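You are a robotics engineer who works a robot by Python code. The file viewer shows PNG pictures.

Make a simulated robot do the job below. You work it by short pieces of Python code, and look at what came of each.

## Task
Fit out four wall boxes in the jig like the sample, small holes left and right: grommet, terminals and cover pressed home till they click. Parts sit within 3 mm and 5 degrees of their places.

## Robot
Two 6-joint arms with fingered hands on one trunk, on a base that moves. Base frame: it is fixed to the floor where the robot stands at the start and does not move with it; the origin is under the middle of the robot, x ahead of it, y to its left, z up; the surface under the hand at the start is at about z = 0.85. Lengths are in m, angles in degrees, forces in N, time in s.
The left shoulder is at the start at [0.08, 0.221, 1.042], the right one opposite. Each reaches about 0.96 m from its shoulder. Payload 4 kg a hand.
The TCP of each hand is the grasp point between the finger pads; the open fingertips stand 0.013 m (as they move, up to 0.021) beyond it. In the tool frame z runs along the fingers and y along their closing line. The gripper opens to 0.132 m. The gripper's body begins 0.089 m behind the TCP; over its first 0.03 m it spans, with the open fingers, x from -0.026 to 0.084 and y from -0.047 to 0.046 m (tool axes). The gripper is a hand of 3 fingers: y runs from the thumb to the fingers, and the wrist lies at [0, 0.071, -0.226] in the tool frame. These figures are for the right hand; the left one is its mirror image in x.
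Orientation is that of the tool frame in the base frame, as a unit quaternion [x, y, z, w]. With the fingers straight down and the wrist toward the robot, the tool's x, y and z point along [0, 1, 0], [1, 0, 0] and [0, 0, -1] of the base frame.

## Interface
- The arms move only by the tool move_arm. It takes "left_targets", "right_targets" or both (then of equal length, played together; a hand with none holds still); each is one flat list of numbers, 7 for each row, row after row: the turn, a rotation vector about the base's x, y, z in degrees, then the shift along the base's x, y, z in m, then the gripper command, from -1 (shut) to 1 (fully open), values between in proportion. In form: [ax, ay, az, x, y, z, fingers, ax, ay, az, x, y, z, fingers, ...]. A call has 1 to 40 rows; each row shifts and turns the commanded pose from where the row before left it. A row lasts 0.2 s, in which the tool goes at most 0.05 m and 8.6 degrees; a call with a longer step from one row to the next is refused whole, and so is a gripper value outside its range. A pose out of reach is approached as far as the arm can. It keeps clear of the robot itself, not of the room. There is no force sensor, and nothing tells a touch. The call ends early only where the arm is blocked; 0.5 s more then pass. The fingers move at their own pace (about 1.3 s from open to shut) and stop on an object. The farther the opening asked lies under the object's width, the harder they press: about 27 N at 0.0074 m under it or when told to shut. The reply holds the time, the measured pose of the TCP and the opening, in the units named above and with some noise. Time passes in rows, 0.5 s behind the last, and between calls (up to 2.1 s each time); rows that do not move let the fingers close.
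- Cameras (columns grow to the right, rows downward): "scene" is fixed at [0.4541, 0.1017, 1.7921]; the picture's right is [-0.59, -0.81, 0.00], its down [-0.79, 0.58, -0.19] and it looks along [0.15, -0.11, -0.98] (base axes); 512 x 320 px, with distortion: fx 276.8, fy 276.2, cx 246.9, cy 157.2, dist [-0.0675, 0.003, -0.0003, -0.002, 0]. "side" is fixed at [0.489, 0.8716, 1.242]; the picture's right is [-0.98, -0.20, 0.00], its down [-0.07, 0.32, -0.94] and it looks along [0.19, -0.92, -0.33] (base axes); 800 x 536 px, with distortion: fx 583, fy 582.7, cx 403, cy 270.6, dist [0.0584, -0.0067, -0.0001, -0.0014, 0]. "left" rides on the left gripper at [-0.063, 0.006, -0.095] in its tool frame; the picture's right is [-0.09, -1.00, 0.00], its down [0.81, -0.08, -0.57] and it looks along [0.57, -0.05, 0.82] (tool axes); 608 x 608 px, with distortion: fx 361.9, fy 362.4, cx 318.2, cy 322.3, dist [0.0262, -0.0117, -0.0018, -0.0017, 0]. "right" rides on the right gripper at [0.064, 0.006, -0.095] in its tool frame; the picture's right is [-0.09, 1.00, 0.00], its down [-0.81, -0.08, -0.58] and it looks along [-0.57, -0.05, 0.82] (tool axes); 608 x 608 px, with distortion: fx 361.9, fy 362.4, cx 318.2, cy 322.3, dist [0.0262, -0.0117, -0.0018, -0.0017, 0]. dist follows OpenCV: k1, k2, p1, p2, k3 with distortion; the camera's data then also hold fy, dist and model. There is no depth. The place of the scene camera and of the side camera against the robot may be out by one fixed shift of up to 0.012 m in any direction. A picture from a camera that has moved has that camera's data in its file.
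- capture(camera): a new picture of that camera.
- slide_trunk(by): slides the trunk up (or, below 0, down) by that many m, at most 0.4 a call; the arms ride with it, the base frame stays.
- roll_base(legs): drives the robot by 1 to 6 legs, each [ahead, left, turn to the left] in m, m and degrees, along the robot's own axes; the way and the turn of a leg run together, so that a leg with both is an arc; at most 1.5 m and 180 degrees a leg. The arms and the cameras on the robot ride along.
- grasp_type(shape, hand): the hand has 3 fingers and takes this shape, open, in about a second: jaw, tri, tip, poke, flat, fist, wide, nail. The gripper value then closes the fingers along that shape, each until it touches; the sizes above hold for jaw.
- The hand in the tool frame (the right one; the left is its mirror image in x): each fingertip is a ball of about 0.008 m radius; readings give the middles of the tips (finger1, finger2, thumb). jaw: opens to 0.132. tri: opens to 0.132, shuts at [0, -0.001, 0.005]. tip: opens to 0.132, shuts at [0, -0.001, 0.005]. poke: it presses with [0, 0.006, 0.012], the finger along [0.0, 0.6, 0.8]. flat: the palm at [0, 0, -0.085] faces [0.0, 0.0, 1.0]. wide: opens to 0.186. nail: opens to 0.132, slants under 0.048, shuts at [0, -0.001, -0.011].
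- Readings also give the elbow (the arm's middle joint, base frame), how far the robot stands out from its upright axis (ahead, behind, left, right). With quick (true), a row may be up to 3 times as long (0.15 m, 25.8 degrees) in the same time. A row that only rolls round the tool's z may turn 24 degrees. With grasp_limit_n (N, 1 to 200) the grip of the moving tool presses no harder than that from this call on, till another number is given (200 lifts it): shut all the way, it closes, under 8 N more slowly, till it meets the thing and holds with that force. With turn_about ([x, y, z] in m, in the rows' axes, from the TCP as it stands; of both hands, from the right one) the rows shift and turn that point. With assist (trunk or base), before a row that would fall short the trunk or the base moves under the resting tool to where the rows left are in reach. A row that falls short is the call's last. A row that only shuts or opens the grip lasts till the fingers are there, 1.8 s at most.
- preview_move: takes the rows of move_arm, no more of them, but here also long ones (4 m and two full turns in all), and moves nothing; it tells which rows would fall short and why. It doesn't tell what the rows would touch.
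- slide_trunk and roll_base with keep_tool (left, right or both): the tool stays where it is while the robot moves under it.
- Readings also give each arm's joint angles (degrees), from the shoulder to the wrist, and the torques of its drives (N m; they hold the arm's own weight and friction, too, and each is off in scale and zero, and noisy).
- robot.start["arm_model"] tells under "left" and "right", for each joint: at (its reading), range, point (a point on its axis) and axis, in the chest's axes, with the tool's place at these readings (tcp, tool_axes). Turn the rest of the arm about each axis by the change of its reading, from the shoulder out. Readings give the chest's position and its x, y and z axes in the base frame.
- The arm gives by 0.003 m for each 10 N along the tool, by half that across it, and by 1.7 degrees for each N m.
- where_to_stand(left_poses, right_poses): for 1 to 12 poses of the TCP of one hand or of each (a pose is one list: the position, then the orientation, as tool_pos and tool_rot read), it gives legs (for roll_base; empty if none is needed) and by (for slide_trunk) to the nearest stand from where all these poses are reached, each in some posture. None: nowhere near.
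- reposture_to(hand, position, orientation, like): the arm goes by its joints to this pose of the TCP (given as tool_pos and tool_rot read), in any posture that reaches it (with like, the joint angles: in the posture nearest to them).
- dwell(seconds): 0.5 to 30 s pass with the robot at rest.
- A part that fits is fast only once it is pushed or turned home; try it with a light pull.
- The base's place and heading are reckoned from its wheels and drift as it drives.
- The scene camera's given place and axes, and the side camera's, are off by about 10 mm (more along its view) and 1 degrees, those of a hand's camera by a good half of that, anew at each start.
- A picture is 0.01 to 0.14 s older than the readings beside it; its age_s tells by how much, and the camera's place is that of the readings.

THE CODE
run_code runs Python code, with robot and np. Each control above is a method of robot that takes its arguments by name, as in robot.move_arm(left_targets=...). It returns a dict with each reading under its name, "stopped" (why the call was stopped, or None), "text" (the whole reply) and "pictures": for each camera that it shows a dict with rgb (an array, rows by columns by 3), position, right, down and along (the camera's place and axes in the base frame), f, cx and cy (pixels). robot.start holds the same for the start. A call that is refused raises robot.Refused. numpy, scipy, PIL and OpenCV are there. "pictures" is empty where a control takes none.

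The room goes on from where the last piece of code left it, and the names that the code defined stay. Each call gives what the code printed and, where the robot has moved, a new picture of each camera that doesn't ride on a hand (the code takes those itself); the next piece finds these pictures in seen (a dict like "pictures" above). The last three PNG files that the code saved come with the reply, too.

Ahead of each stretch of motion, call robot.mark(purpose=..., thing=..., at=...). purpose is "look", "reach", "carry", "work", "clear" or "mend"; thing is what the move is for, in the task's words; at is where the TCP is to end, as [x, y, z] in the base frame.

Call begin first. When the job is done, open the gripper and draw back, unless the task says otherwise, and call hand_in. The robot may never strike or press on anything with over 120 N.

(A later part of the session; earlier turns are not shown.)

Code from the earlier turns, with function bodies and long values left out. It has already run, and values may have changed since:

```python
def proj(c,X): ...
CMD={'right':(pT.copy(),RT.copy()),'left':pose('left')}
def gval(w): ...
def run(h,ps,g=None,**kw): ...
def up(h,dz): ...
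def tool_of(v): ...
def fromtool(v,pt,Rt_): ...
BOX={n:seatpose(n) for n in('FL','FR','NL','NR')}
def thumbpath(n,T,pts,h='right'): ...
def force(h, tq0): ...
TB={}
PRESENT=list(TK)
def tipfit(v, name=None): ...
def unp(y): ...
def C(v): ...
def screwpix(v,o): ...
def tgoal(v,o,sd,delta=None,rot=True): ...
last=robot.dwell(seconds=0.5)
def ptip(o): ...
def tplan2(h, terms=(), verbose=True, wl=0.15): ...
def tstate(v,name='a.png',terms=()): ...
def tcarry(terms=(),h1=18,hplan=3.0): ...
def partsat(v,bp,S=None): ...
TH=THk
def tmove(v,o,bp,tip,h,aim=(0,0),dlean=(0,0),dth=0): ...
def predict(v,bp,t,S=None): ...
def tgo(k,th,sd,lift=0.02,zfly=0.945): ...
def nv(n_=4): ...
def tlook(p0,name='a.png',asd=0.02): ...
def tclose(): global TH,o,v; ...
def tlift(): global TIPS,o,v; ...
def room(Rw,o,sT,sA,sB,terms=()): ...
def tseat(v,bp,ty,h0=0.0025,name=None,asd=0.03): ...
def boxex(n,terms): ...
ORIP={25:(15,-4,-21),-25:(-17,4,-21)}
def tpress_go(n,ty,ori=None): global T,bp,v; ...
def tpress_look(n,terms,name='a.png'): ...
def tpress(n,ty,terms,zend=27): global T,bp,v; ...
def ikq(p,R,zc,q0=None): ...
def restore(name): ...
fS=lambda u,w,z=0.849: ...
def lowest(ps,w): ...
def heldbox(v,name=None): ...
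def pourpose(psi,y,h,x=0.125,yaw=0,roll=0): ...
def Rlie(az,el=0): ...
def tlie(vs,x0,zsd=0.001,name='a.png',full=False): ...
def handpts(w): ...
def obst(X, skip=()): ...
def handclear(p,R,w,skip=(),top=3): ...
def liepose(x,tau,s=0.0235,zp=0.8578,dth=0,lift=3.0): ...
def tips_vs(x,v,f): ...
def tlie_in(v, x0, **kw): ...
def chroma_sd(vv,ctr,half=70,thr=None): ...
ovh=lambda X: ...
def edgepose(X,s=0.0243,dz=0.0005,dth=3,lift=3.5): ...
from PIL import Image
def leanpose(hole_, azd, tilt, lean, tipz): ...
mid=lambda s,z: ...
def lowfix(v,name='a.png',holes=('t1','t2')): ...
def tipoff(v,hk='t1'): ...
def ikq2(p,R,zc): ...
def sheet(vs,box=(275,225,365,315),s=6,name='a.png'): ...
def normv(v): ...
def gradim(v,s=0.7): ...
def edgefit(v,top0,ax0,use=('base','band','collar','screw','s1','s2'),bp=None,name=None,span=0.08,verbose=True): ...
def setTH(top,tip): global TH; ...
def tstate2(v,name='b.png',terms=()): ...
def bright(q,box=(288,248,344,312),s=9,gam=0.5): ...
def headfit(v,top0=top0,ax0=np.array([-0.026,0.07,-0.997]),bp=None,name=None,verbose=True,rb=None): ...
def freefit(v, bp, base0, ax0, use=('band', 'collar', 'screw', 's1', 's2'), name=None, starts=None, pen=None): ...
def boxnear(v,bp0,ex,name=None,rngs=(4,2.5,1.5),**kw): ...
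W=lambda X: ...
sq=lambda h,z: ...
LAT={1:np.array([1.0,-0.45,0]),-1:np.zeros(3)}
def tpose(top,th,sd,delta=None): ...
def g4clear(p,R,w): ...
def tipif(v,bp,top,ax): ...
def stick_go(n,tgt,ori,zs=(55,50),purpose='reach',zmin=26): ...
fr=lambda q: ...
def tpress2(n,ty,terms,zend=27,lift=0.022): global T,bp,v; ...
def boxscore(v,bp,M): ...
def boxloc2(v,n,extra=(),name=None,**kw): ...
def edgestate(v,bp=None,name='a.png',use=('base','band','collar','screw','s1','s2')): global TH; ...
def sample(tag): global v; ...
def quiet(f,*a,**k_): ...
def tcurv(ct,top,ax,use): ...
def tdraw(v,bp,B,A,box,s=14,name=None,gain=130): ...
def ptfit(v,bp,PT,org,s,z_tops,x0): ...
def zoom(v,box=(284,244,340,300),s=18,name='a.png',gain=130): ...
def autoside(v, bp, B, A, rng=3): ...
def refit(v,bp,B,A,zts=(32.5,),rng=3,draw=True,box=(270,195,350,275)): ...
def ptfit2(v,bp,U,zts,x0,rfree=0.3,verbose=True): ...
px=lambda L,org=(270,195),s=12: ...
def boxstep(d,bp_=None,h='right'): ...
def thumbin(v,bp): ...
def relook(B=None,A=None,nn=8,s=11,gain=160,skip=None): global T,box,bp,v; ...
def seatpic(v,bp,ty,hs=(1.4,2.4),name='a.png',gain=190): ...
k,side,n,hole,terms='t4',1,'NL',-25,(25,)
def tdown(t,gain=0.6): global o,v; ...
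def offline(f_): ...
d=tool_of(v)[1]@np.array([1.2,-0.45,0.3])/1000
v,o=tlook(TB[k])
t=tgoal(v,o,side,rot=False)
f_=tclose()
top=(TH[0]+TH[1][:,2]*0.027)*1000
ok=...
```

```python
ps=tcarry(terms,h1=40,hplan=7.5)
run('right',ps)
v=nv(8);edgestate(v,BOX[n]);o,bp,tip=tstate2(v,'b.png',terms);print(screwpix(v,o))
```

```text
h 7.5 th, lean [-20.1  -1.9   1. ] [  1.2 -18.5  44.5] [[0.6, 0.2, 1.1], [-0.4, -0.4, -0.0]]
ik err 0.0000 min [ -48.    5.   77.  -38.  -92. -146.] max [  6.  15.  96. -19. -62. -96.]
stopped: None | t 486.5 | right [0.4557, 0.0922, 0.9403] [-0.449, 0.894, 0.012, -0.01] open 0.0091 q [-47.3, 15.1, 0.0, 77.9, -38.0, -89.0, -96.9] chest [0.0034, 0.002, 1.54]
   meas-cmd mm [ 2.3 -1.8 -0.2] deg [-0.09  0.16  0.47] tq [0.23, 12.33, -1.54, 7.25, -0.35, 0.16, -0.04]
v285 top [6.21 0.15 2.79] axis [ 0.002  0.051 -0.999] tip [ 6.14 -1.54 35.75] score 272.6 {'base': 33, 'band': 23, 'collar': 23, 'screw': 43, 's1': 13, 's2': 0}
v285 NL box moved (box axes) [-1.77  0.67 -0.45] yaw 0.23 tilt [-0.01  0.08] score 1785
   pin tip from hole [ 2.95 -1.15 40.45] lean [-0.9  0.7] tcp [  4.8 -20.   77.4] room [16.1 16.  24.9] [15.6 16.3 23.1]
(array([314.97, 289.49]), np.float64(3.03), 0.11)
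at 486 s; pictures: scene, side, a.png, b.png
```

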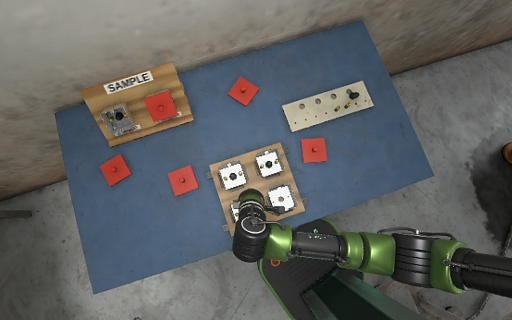

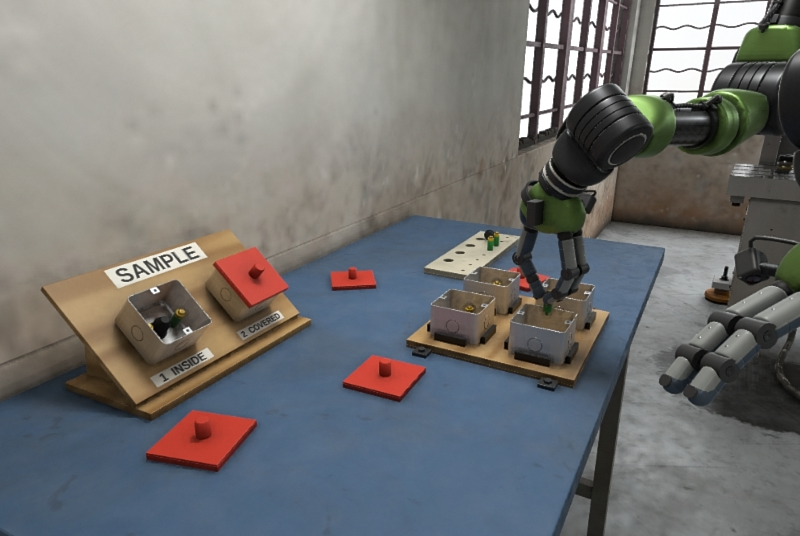

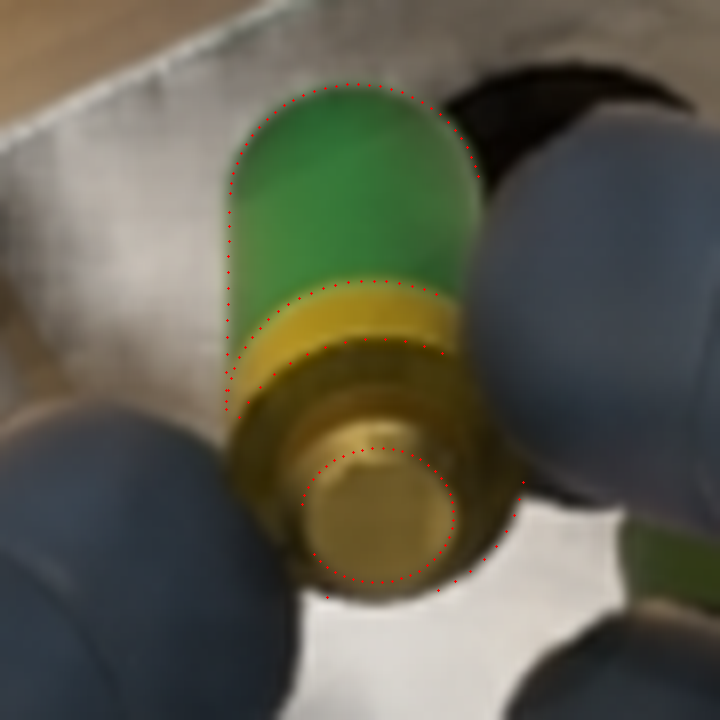

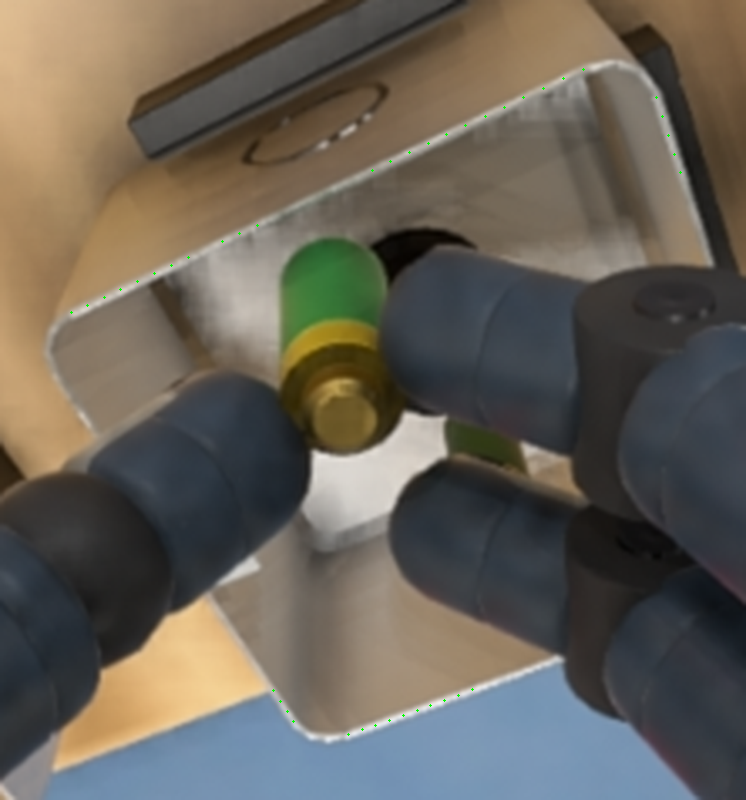

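```python
t=tmove(v,o,bp,tip,11,aim=(0.3,0.5),dlean=(-0.6,0.5));print(predict(v,bp,t),predict(v,bp,t,(15.3,13.5,13.8)))
p0=CMD['right'][0];d=t[0]-p0
run('right',[(p0+d*[a,a,b],t[1]) for a,b in ((0.6,0.25),(1,0.6),(1,0.87),(1,1))])
v=nv(10);o,bp,tip=tstate2(v,'b.png',terms);print(screwpix(v,o));print(partsat(v,bp),partsat(v,bp,(15.3,13.5,13.8)))
TH0=TH;edgefit(v,TH[0]+TH[1][:,2]*0.027,TH[1][:,2],use=('band','collar','screw','s1','s2'),bp=bp,name='a.png',span=0.02);
```

```text
[[6.6, 3.6, 12.1, 16.7], [6.1, 3.4, 10.0, 19.8], [12.1, 25.6, 5.8, 6.1]] [[5.2, 2.8, 12.0, 18.3], [5.4, 3.8, 9.6, 20.0], [10.9, 26.5, 4.4, 6.4]]
stopped: None | t 487.6 | right [0.4533, 0.0928, 0.9122] [-0.446, 0.895, 0.005, -0.009] open 0.0091 q [-48.2, 15.7, 0.0, 72.0, -39.2, -85.7, -92.7] chest [0.0034, 0.0019, 1.54]
   meas-cmd mm [ 2.3 -3.9  1.2] deg [-0.11  0.13  0.12] tq [-0.17, 13.51, -1.28, 6.57, -0.42, 0.16, 0.05]
v286 NL box moved (box axes) [-1.02  0.3   0.41] yaw 0.33 tilt [0.01 0.02] score 2115
   pin tip from hole [-0.06 -0.19 11.29] lean [-1.7  1.2] tcp [  1.3 -18.7  48.2] room [1.3 1.  3.6] [0.4 1.5 2. ]
(array([314.93, 289.41]), np.float64(3.05), 0.13)
[[7.3, 2.9, 13.1, 17.3], [5.8, 2.8, 10.5, 20.6], [12.0, 24.9, 5.6, 6.4]] [[5.8, 2.1, 13.0, 18.8], [5.1, 3.2, 10.0, 20.8], [10.7, 25.8, 4.2, 6.7]]
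v286 top [6.24 0.23 2.79] axis [-0.004  0.06  -0.998] tip [ 6.38 -1.76 35.73] score 156.0 {'band': 22, 'collar': 23, 'screw': 43, 's1': 7, 's2': 0}
at 488 s; pictures: scene, side, b.png, a.png
```

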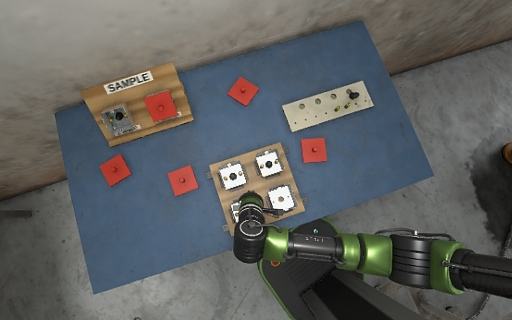

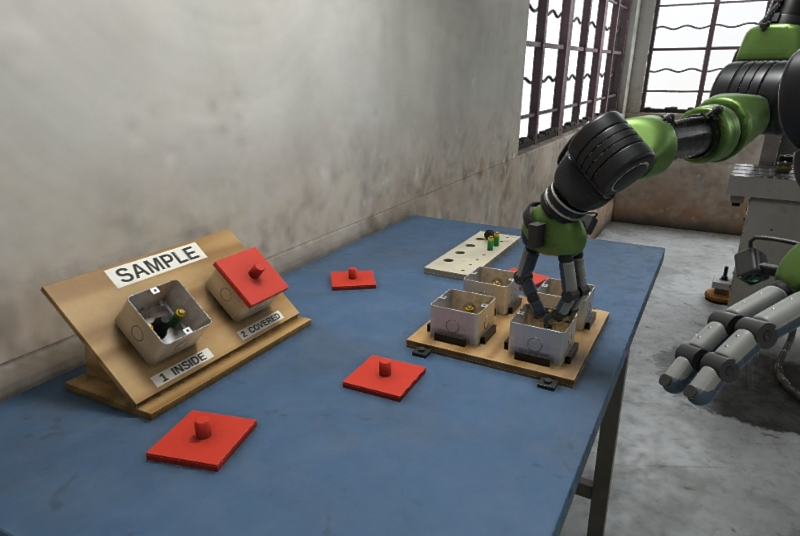

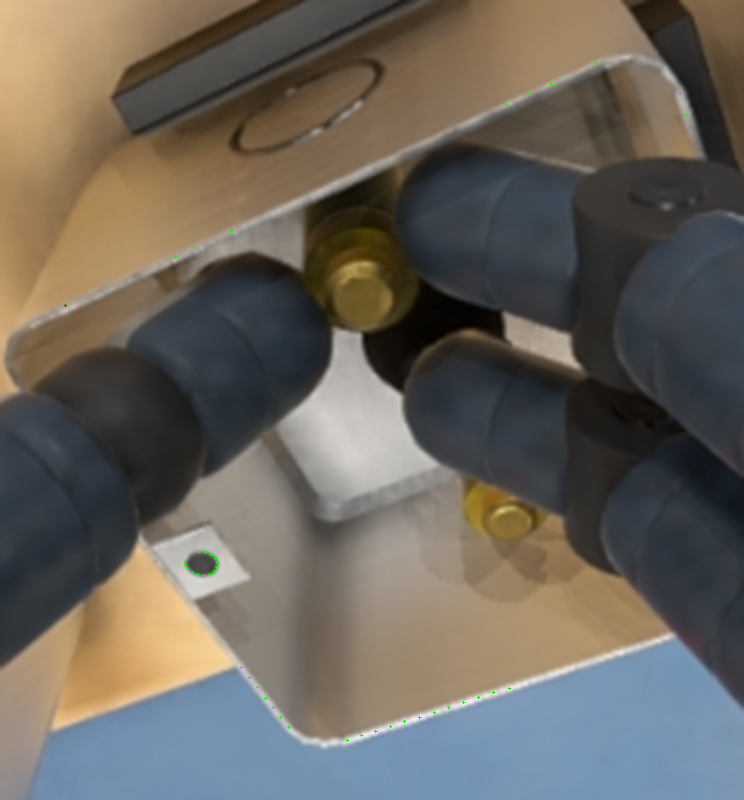

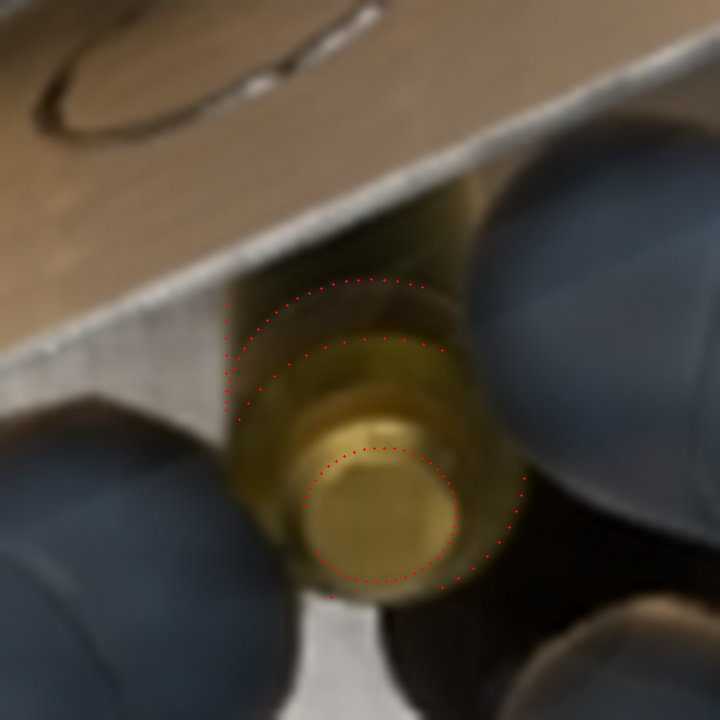

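```python
t=tmove(v,o,bp,tip,7.0,aim=(0.15,0.6));print(predict(v,bp,t),predict(v,bp,t,(15.3,13.5,13.8)))
p0=CMD['right'][0];d=t[0]-p0
run('right',[(p0+d*[1,1,0.7],t[1]),t])
v=nv(10);o,bp,tip=tstate2(v,'b.png',terms);print(screwpix(v,o));print(partsat(v,bp),partsat(v,bp,(15.3,13.5,13.8)))
edgefit(v,TH[0]+TH[1][:,2]*0.027,TH[1][:,2],use=('band','collar','screw','s1','s2'),bp=bp,name='a.png',span=0.02);
```

```text
[[4.5, 2.7, 12.1, 14.6], [2.8, 3.5, 7.9, 17.9], [9.9, 25.7, 2.5, 2.1]] [[2.7, 2.0, 12.1, 16.3], [2.4, 4.0, 7.7, 18.1], [8.3, 25.2, 1.7, 2.5]]
stopped: None | t 488.5 | right [0.4521, 0.0955, 0.9091] [-0.446, 0.895, 0.005, -0.009] open 0.0091 q [-48.2, 15.9, 0.0, 71.3, -39.2, -85.3, -92.3] chest [0.0034, 0.0019, 1.54]
   meas-cmd mm [ 0.6 -1.9  2.3] deg [-0.11  0.13  0.12] tq [-0.86, 13.09, -1.39, 5.78, -0.1, 0.06, 0.04]
v287 NL box moved (box axes) [-2.41  0.84  0.18] yaw 0.21 tilt [-0.04  0.03] score 2252
   pin tip from hole [-0.29  0.74  8.26] lean [-1.6  1.1] tcp [  1.1 -17.8  45.2] room [1.5 0.4 1.3] [ 0.5 -0.2  0.1]
(array([314.31, 289.52]), np.float64(3.01), 0.08)
[[5.4, 3.1, 12.2, 14.9], [3.6, 3.6, 8.5, 18.5], [10.2, 25.8, 3.3, 3.4]] [[3.7, 2.3, 12.1, 16.6], [3.2, 4.1, 8.2, 18.8], [8.8, 25.5, 2.3, 3.8]]
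v287 top [ 6.24 -0.01  2.79] axis [-0.001  0.067 -0.998] tip [ 6.28 -2.24 35.72] score 156.3 {'band': 22, 'collar': 23, 'screw': 43, 's1': 6, 's2': 0}
at 489 s; pictures: scene, side, b.png, a.png
```

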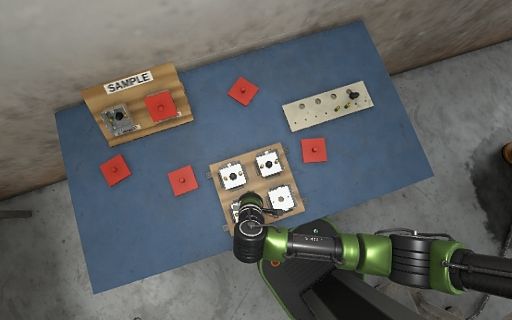

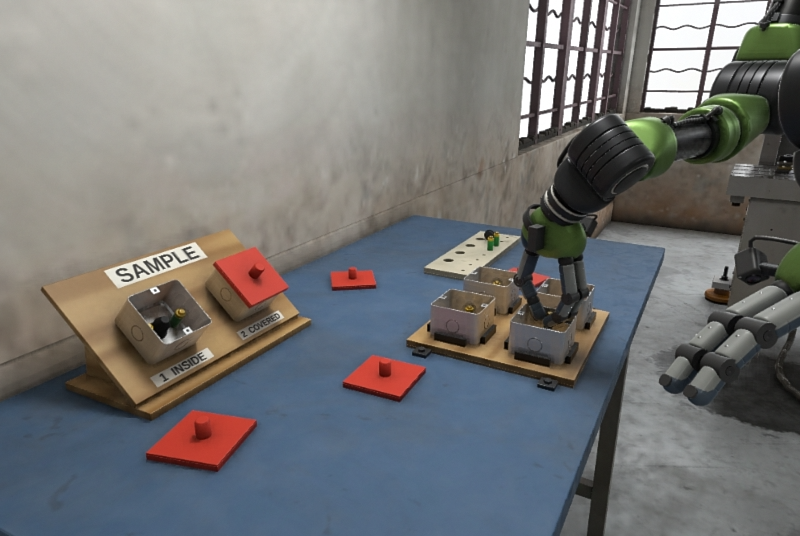

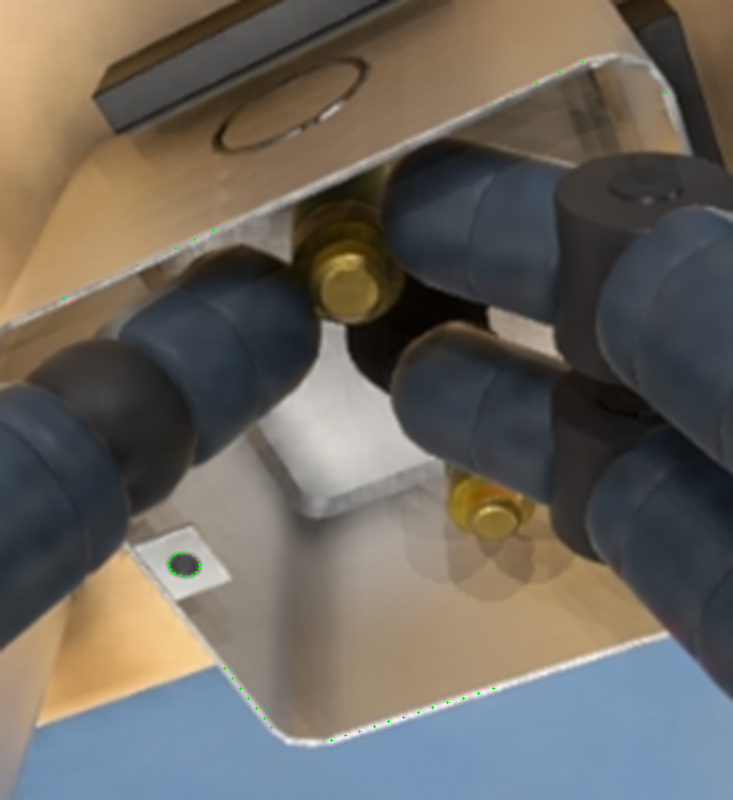

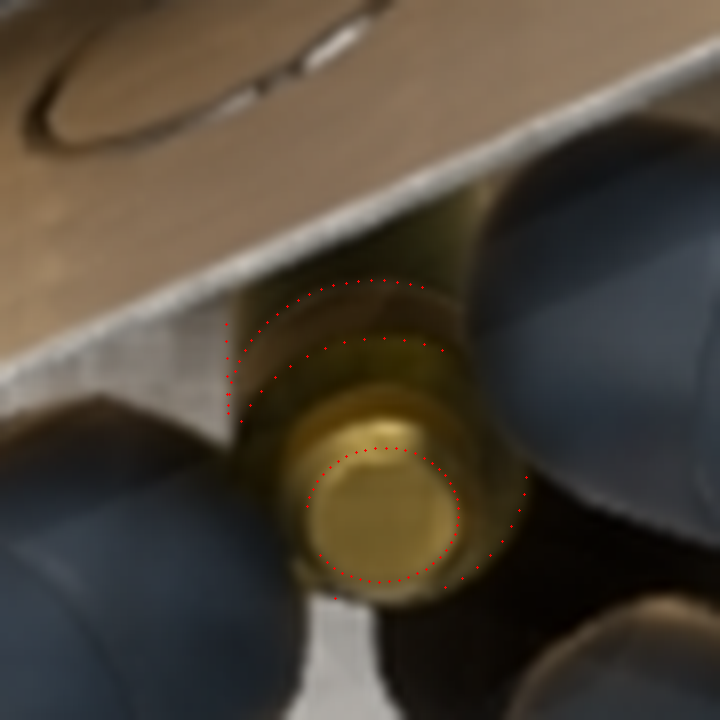

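```python
robot.mark(purpose='clear',thing='terminal',at=list(map(float,CMD['right'][0])))
run('right',[CMD['right']],gval(0.0126))
b0=bp;v=nv(8);bp=boxloc2(v,n,boxex(n,(25,-25)),None,skip=('hL','hR'));print(partsat(v,bp,(15.3,13.5,13.8)))
m=proj(C(v),bp[0]+bp[1]@np.array([0,hole/1000,.028]))[0].astype(int);box=tuple(int(q) for q in np.r_[m-45,m+45]);print(box)
tdraw(v,bp,np.array([0,hole,2.4]),np.array([0,0,1.]),box,10,'a.png',gain=150);
```

```text
stopped: None | t 489.3 | right [0.4526, 0.0955, 0.9087] [-0.446, 0.895, 0.006, -0.01] open 0.0119 q [-48.2, 16.0, 0.0, 71.1, -39.1, -85.2, -92.3] chest [0.0035, 0.0018, 1.54]
   meas-cmd mm [ 1.1 -1.9  1.9] deg [-0.06  0.29  0.12] tq [-0.41, 12.12, -1.36, 6.2, -0.2, 0.16, 0.03]
v288 NL box moved (box axes) [-1.14 -0.08  0.56] yaw -0.09 tilt [-0.04  0.02] score 2269
[[2.8, 2.5, 11.6, 16.5], [3.3, 4.2, 7.9, 18.1], [9.1, 25.2, 2.5, 3.2]]
(266, 217, 356, 307)
at 489 s; pictures: scene, side, a.png
```

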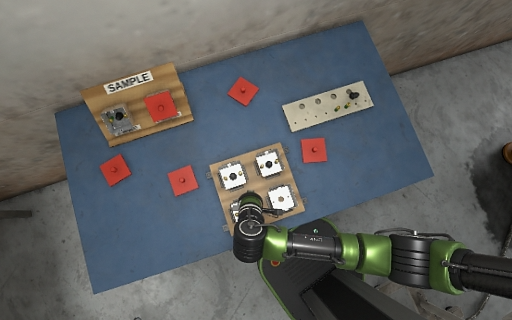

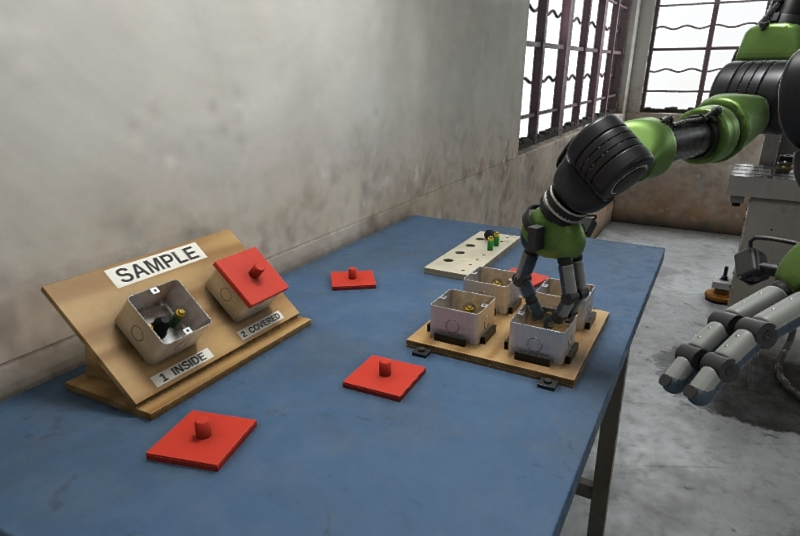

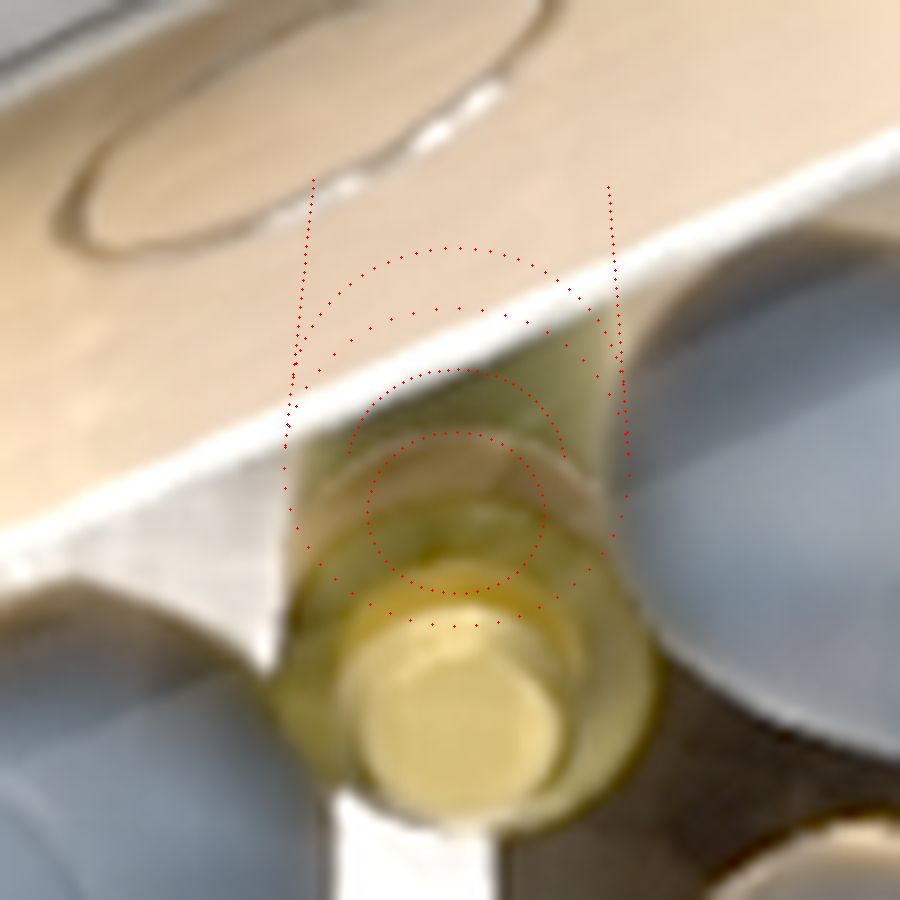

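```python
v=nv(12)
f_=tipfit(v);print(last['right_fingertips'])
TH1=edgefit(v,TH[0]+TH[1][:,2]*0.027,TH[1][:,2],use=('band','collar','screw','s1','s2'),bp=bp,name='a.png',span=0.04)
print(screwpix(v,fromtool(v,*TH1)))
o,bp,tip=tstate2(v,'b.png',terms)
f0=tipfit('v287')
```

```text
tips A,B,T (y,z) [[12.4, 3.67], [12.0, 5.65], [-14.66, 3.76]] read [ 12.   12.1 -14.5]
[[0.0124, 0.012, 0.0051], [-0.0124, 0.0121, 0.0048], [0.0, -0.0145, 0.0035]]
v289 top [ 6.29 -0.77  2.79] axis [-0.046  0.013 -0.999] tip [ 7.81 -1.2  35.76] score 187.0 {'band': 22, 'collar': 30, 'screw': 48, 's1': 10, 's2': 0}
(array([311.41, 289.72]), np.float64(3.07), 0.08)
v289 NL box moved (box axes) [-1.14 -0.08  0.56] yaw -0.07 tilt [-0.04  0.01] score 2272
   pin tip from hole [0.46 1.   7.79] lean [-1.6  1.1] tcp [  1.9 -17.6  44.7] room [1.5 0.5 1.4] [-0.4  0.   0.3]
   tips A,B,T (y,z) [[12.04, 3.71], [11.16, 5.65], [-12.7, 3.52]] read [ 12.   11.1 -12.4]
at 489 s; pictures: a.png, b.png
```

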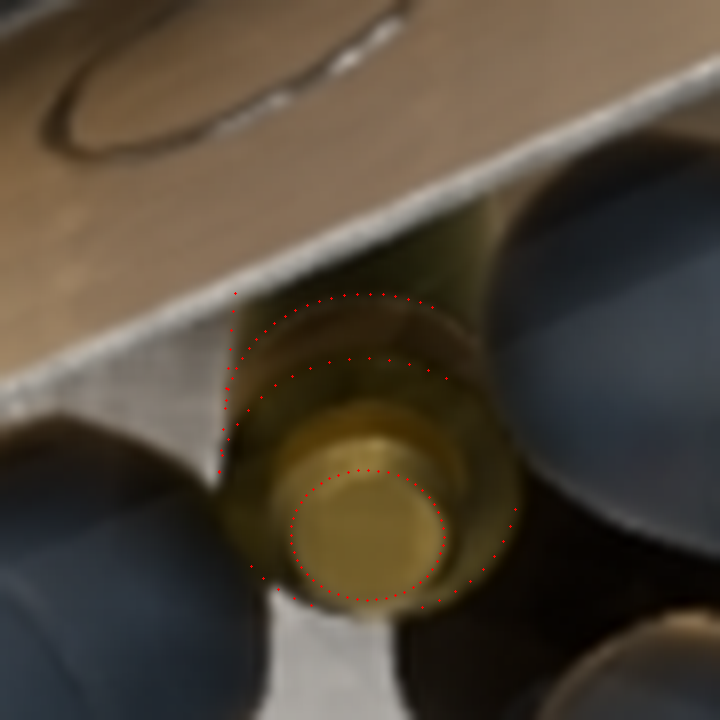

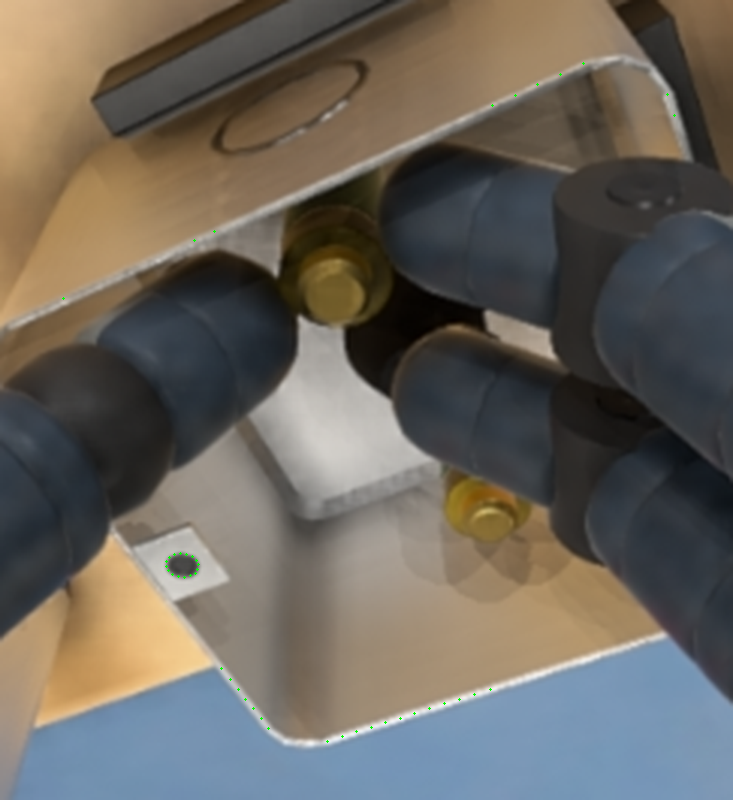

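```python
def tipbox(v,bp,TH_):
    o=fromtool(v,*TH_);return (bp[1].T@(o[0]-0.006*o[1][:,2]-bp[0])*1000-[0,hole,1.25]).round(2),np.degrees((bp[1].T@o[1][:,2])[:2]).round(1)
print(tipbox(v,bp,TH1),tipbox(v,bp,TH))
W_=Image.new('RGB',(1440,720))
for i,vv in enumerate(('v287',v)): W_.paste(zoom(vv,(283,240,343,300+0),12,None,gain=90),(720*i,0))
W_.save('a.png')
for sp in (0.02,0.06):
    for use in (('band','collar','screw','s1','s2'),('band','screw','s1'),('collar','screw','s1')):
        T_=edgefit(v,TH1[0]+TH1[1][:,2]*0.027,TH1[1][:,2],use=use,bp=bp,span=sp);print('    ',tipbox(v,bp,T_))
```

```text
(array([-0.42, -0.46,  7.81]), array([1.4, 3. ])) (array([0.46, 1.  , 7.79]), array([-1.6,  1.1]))
v289 top [ 6.29 -0.79  2.79] axis [-0.048  0.013 -0.999] tip [ 7.88 -1.23 35.75] score 174.5 {'band': 23, 'collar': 27, 'screw': 48, 's1': 7, 's2': 1}
     (array([-0.42, -0.53,  7.81]), array([1.4, 3.1]))
v289 top [ 6.23 -0.79  2.79] axis [-0.075  0.013 -0.997] tip [ 8.72 -1.23 35.7 ] score 130.6 {'band': 23, 'screw': 48, 's1': 7}
     (array([-0.71, -1.33,  7.88]), array([1.9, 4.5]))
v289 top [ 5.88 -0.84  2.79] axis [-0.027  0.025 -0.999] tip [ 6.76 -1.65 35.77] score 142.1 {'collar': 27, 'screw': 48, 's1': 7}
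     (array([0.36, 0.37, 7.77]), array([0.4, 2.2]))
v289 top [ 6.29 -0.79  2.79] axis [-0.049  0.013 -0.999] tip [ 7.91 -1.23 35.75] score 174.5 {'band': 23, 'collar': 27, 'screw': 48, 's1': 7, 's2': 1}
     (array([-0.43, -0.56,  7.81]), array([1.4, 3.1]))
v289 top [ 6.23 -0.79  2.79] axis [-0.075  0.013 -0.997] tip [ 8.72 -1.23 35.7 ] score 130.6 {'band': 23, 'screw': 48, 's1': 7}
     (array([-0.71, -1.32,  7.88]), array([1.9, 4.5]))
v289 top [ 5.87 -0.84  2.79] axis [-0.026  0.025 -0.999] tip [ 6.74 -1.65 35.77] score 142.1 {'collar': 27, 'screw': 48, 's1': 7}
     (array([0.37, 0.4 , 7.77]), array([0.4, 2.1]))
at 489 s; pictures: a.png
```

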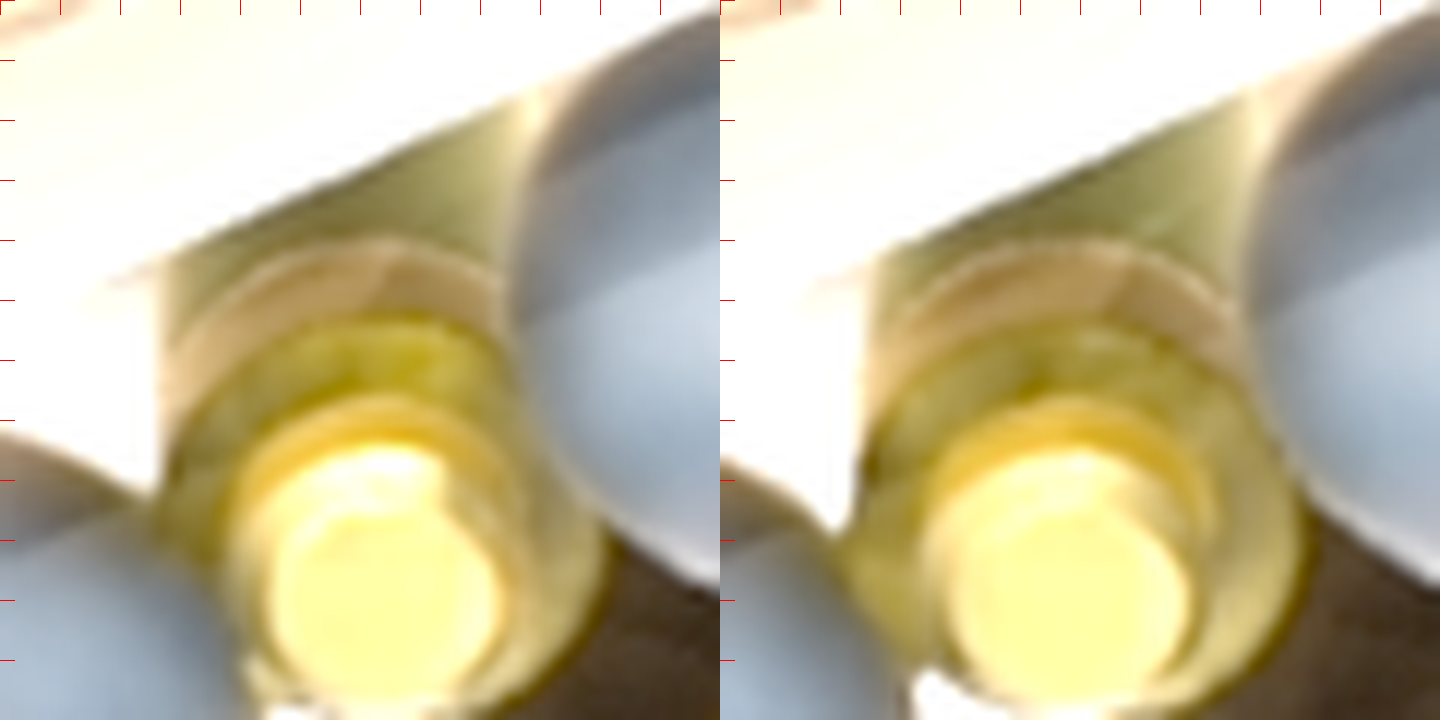

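```python
run('right',[CMD['right'],CMD['right'],up('right',0.002)],gval(0.0157))
b0=bp;v=nv(8);bp=boxloc2(v,n,boxex(n,(25,-25)),None,skip=('hL','hR'));print(partsat(v,bp,(16.8,15,15)))
m=proj(C(v),bp[0]+bp[1]@np.array([0,hole/1000,.028]))[0].astype(int);box=tuple(int(q) for q in np.r_[m-45,m+45]);print(box)
tdraw(v,bp,np.array([0,hole,2.4]),np.array([0,0,1.]),box,10,'a.png',gain=150);
```

```text
stopped: None | t 490.4 | right [0.4531, 0.0957, 0.9102] [-0.446, 0.895, 0.006, -0.01] open 0.0163 q [-48.1, 16.1, 0.0, 71.2, -39.1, -85.3, -92.5] chest [0.0035, 0.0019, 1.54]
   meas-cmd mm [ 1.6 -1.7  1.4] deg [-0.06  0.29  0.12] tq [-0.35, 12.63, -1.72, 6.31, -0.19, -0.09, -0.04]
v290 NL box moved (box axes) [-0.93  0.22  0.56] yaw 0.18 tilt [-0.06  0.22] score 2271
[[1.9, 2.3, 11.2, 18.2], [3.7, 4.9, 7.6, 18.2], [9.4, 25.0, 2.9, 4.0]]
(267, 215, 357, 305)
at 490 s; pictures: scene, side, a.png
```

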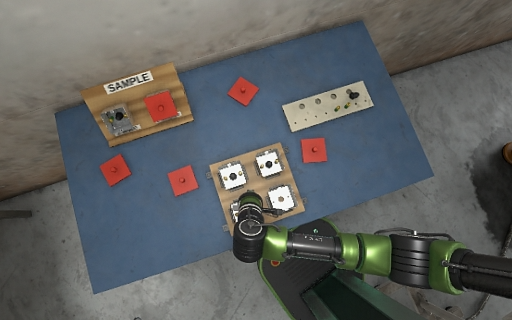

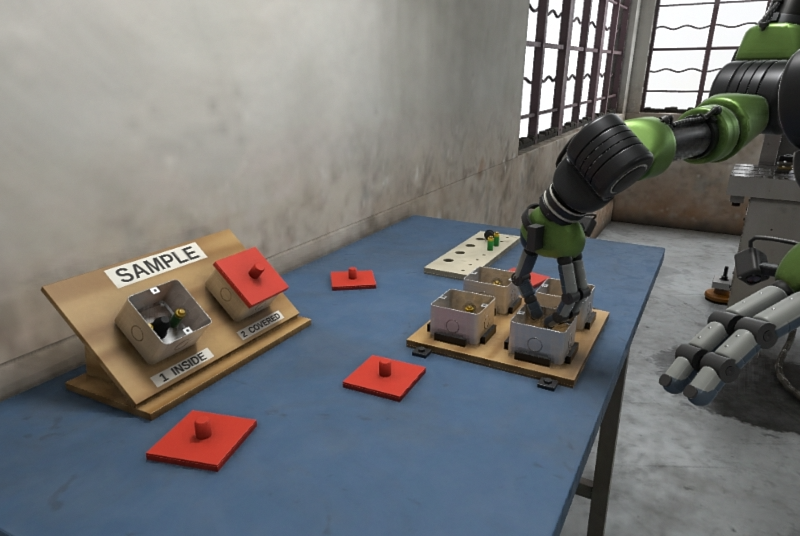

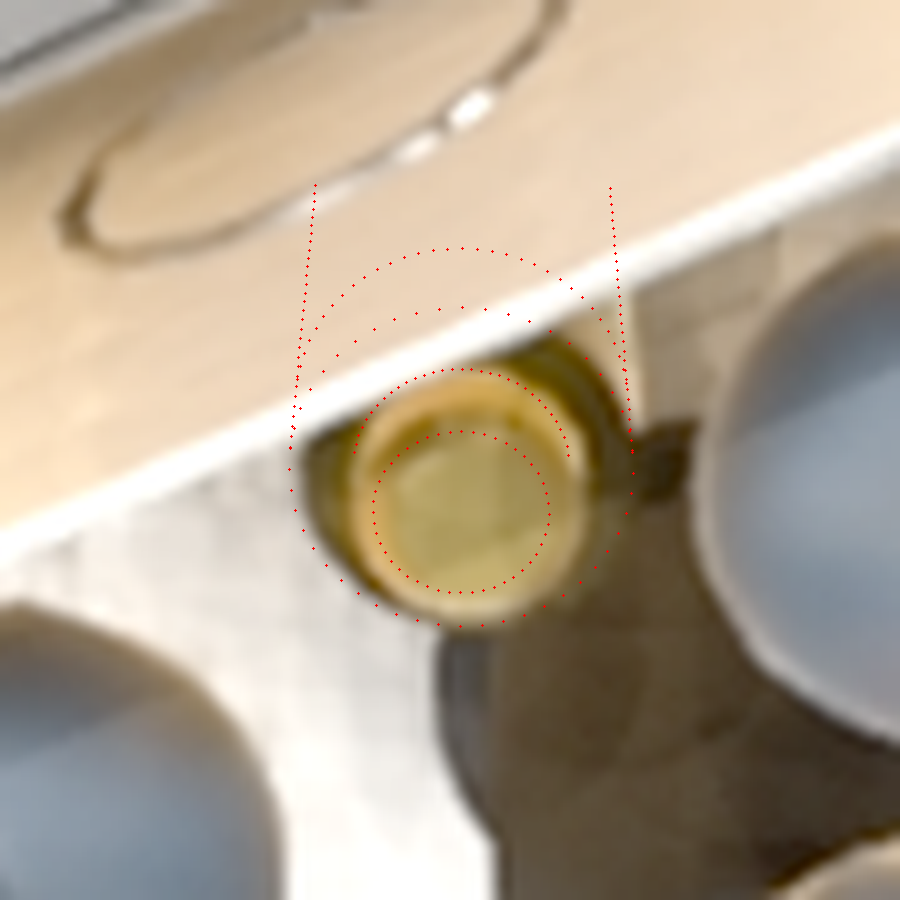

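```python
stick_go(n,(0,-24.5),ORIP[-25])
v=nv(8);bp=boxloc2(v,n,boxex(n,(25,-25)),'b.png',skip=('hL','hR'));T=thumbin(v,bp);print(T.round(2))
seatpic(v,bp,-25,gain=150);vb,bpb=v,bp
```

```text
12 [ 5.8  6.7 13.5 15.3 16.3 16.3 12.9  9. ]
ik err 0.0000 min [ -49.   16.   71.  -39.  -97. -102.] max [-47.  17.  80. -19. -86. -92.]
stopped: None | t 493.3 | right [0.3963, 0.1268, 0.9446] [-0.457, 0.87, 0.143, -0.115] open 0.1303 q [-46.4, 16.6, 0.0, 77.9, -19.7, -94.7, -102.0] chest [0.0034, 0.0021, 1.54]
   meas-cmd mm [ 1.5 -2.   0.6] deg [-0.1  -0.18  0.19] tq [0.2, 12.38, -1.07, 5.92, -0.27, 0.04, 0.03]
v291 NL box moved (box axes) [-1.57 -0.33 -0.69] yaw -0.16 tilt [-0.    0.32] score 2576
[  3.59 -25.71  51.43]
at 493 s; pictures: scene, side, b.png, a.png
```

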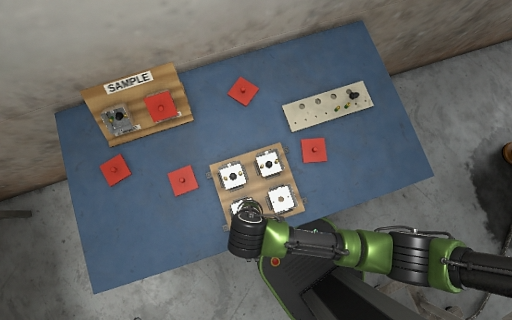

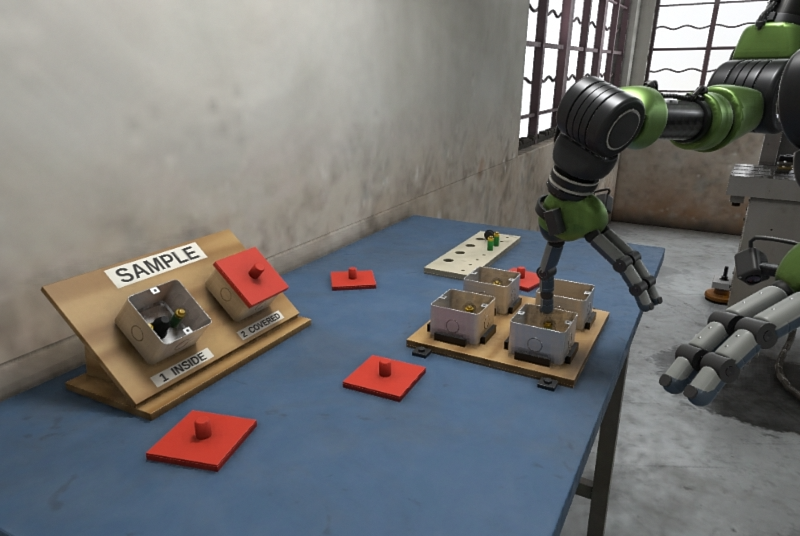

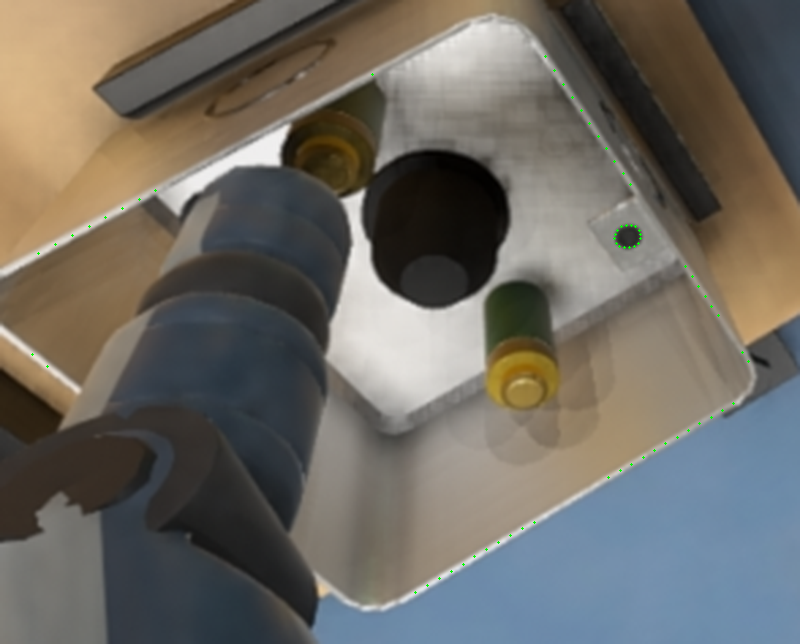

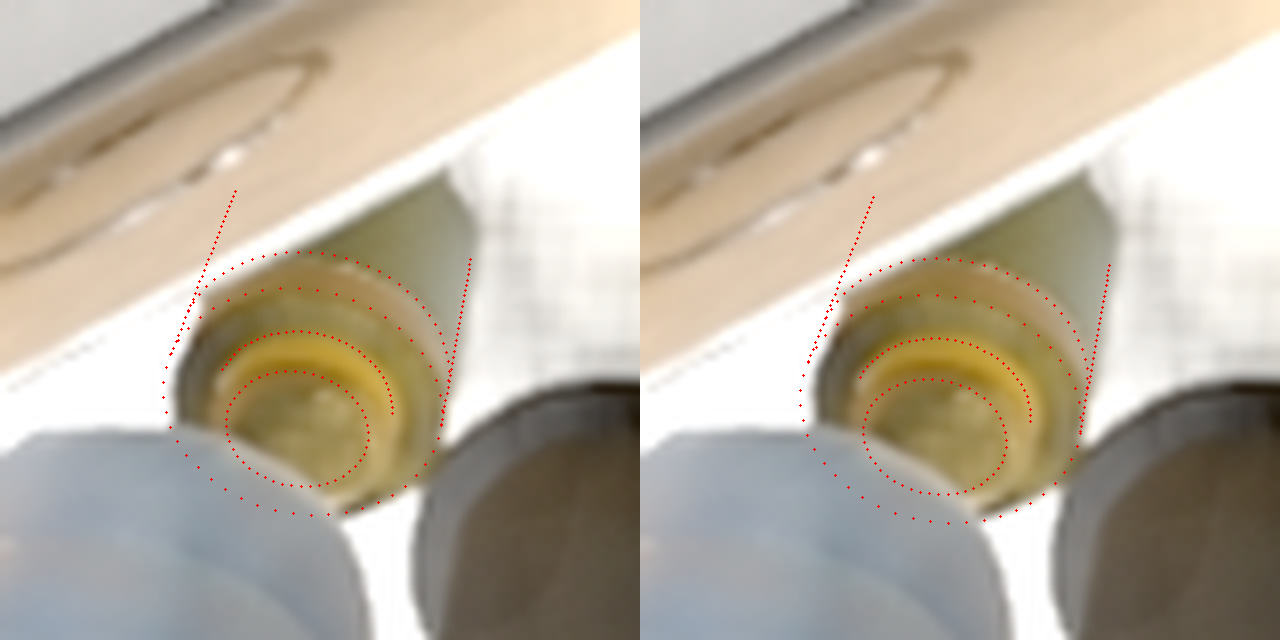

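```python
def tpress3(n,ty,zend=27,lift=0.022):
    global v,bp,T
    tq0=np.array(last['right_joint torques']);sg=np.sign(ty)
    hd=np.radians(ORIP[ty][0]);dr=np.array([np.cos(hd),np.sin(hd)])*0.2
    ps=thumbpath(n,T,[(*(np.array([0,ty-0.4*sg])-dr*max(0,41-z)),z) for z in (45,41.5,38,34,30,zend)])
    robot.mark(purpose='work',thing='terminal',at=list(map(float,ps[-1][0])))
    run('right',ps);print('force',force('right',tq0));b0=bp
    v=nv();bp=boxloc2(v,n,boxex(n,(25,-25)),None,skip=('hL','hR'));print('   thumb',thumbin(v,bp).round(2));seatpic(v,bp,ty,name='b.png',gain=150)
    ps=[(CMD['right'][0]+[0,0,z]+BOX[n][1]@np.r_[dr*min(z,0.014),0],CMD['right'][1]) for z in (0.006,0.014,lift)]
    robot.mark(purpose='clear',thing='terminal',at=list(map(float,ps[-1][0])))
    run('right',ps)
    v=nv(8);bp=boxloc2(v,n,boxex(n,(25,-25)),None,skip=('hL','hR'));T=thumbin(v,bp);print('   thumb',T.round(2));seatpic(v,bp,ty,gain=150)
tpress3(n,-25,lift=0.025)
```

```text
stopped: None | t 494.9 | right [0.3936, 0.129, 0.9281] [-0.455, 0.875, 0.127, -0.105] open 0.1304 q [-47.8, 16.7, 0.0, 74.8, -21.7, -92.1, -99.3] chest [-0.0008, 0.0003, 1.5425]
   meas-cmd mm [ 4.2 -3.5  8.5] deg [-1.28 -2.05 -0.22] tq [-0.36, 6.14, -1.17, 0.83, 0.93, 0.77, 0.15]
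force [-0.2511 -3.2342 16.8752]
v292 NL box moved (box axes) [-0.87 -0.86  0.33] yaw -0.46 tilt [0.08 0.15] score 2296
   thumb [  0.31 -23.94  36.89]
stopped: None | t 496.0 | right [0.3936, 0.1278, 0.9469] [-0.456, 0.87, 0.143, -0.117] open 0.1317 q [-46.8, 16.3, 0.0, 78.5, -19.7, -95.2, -101.7] chest [0.0018, 0.0026, 1.5417]
   meas-cmd mm [ 1.9 -3.1  2.3] deg [-0.22  0.03  0.13] tq [0.31, 13.81, -1.66, 6.13, -0.01, -0.11, -0.05]
v293 NL box moved (box axes) [-1.26 -0.49 -0.9 ] yaw -0.50 tilt [0.03 0.24] score 2531
   thumb [ -0.65 -25.45  52.89]
at 496 s; pictures: scene, side, b.png, a.png
```

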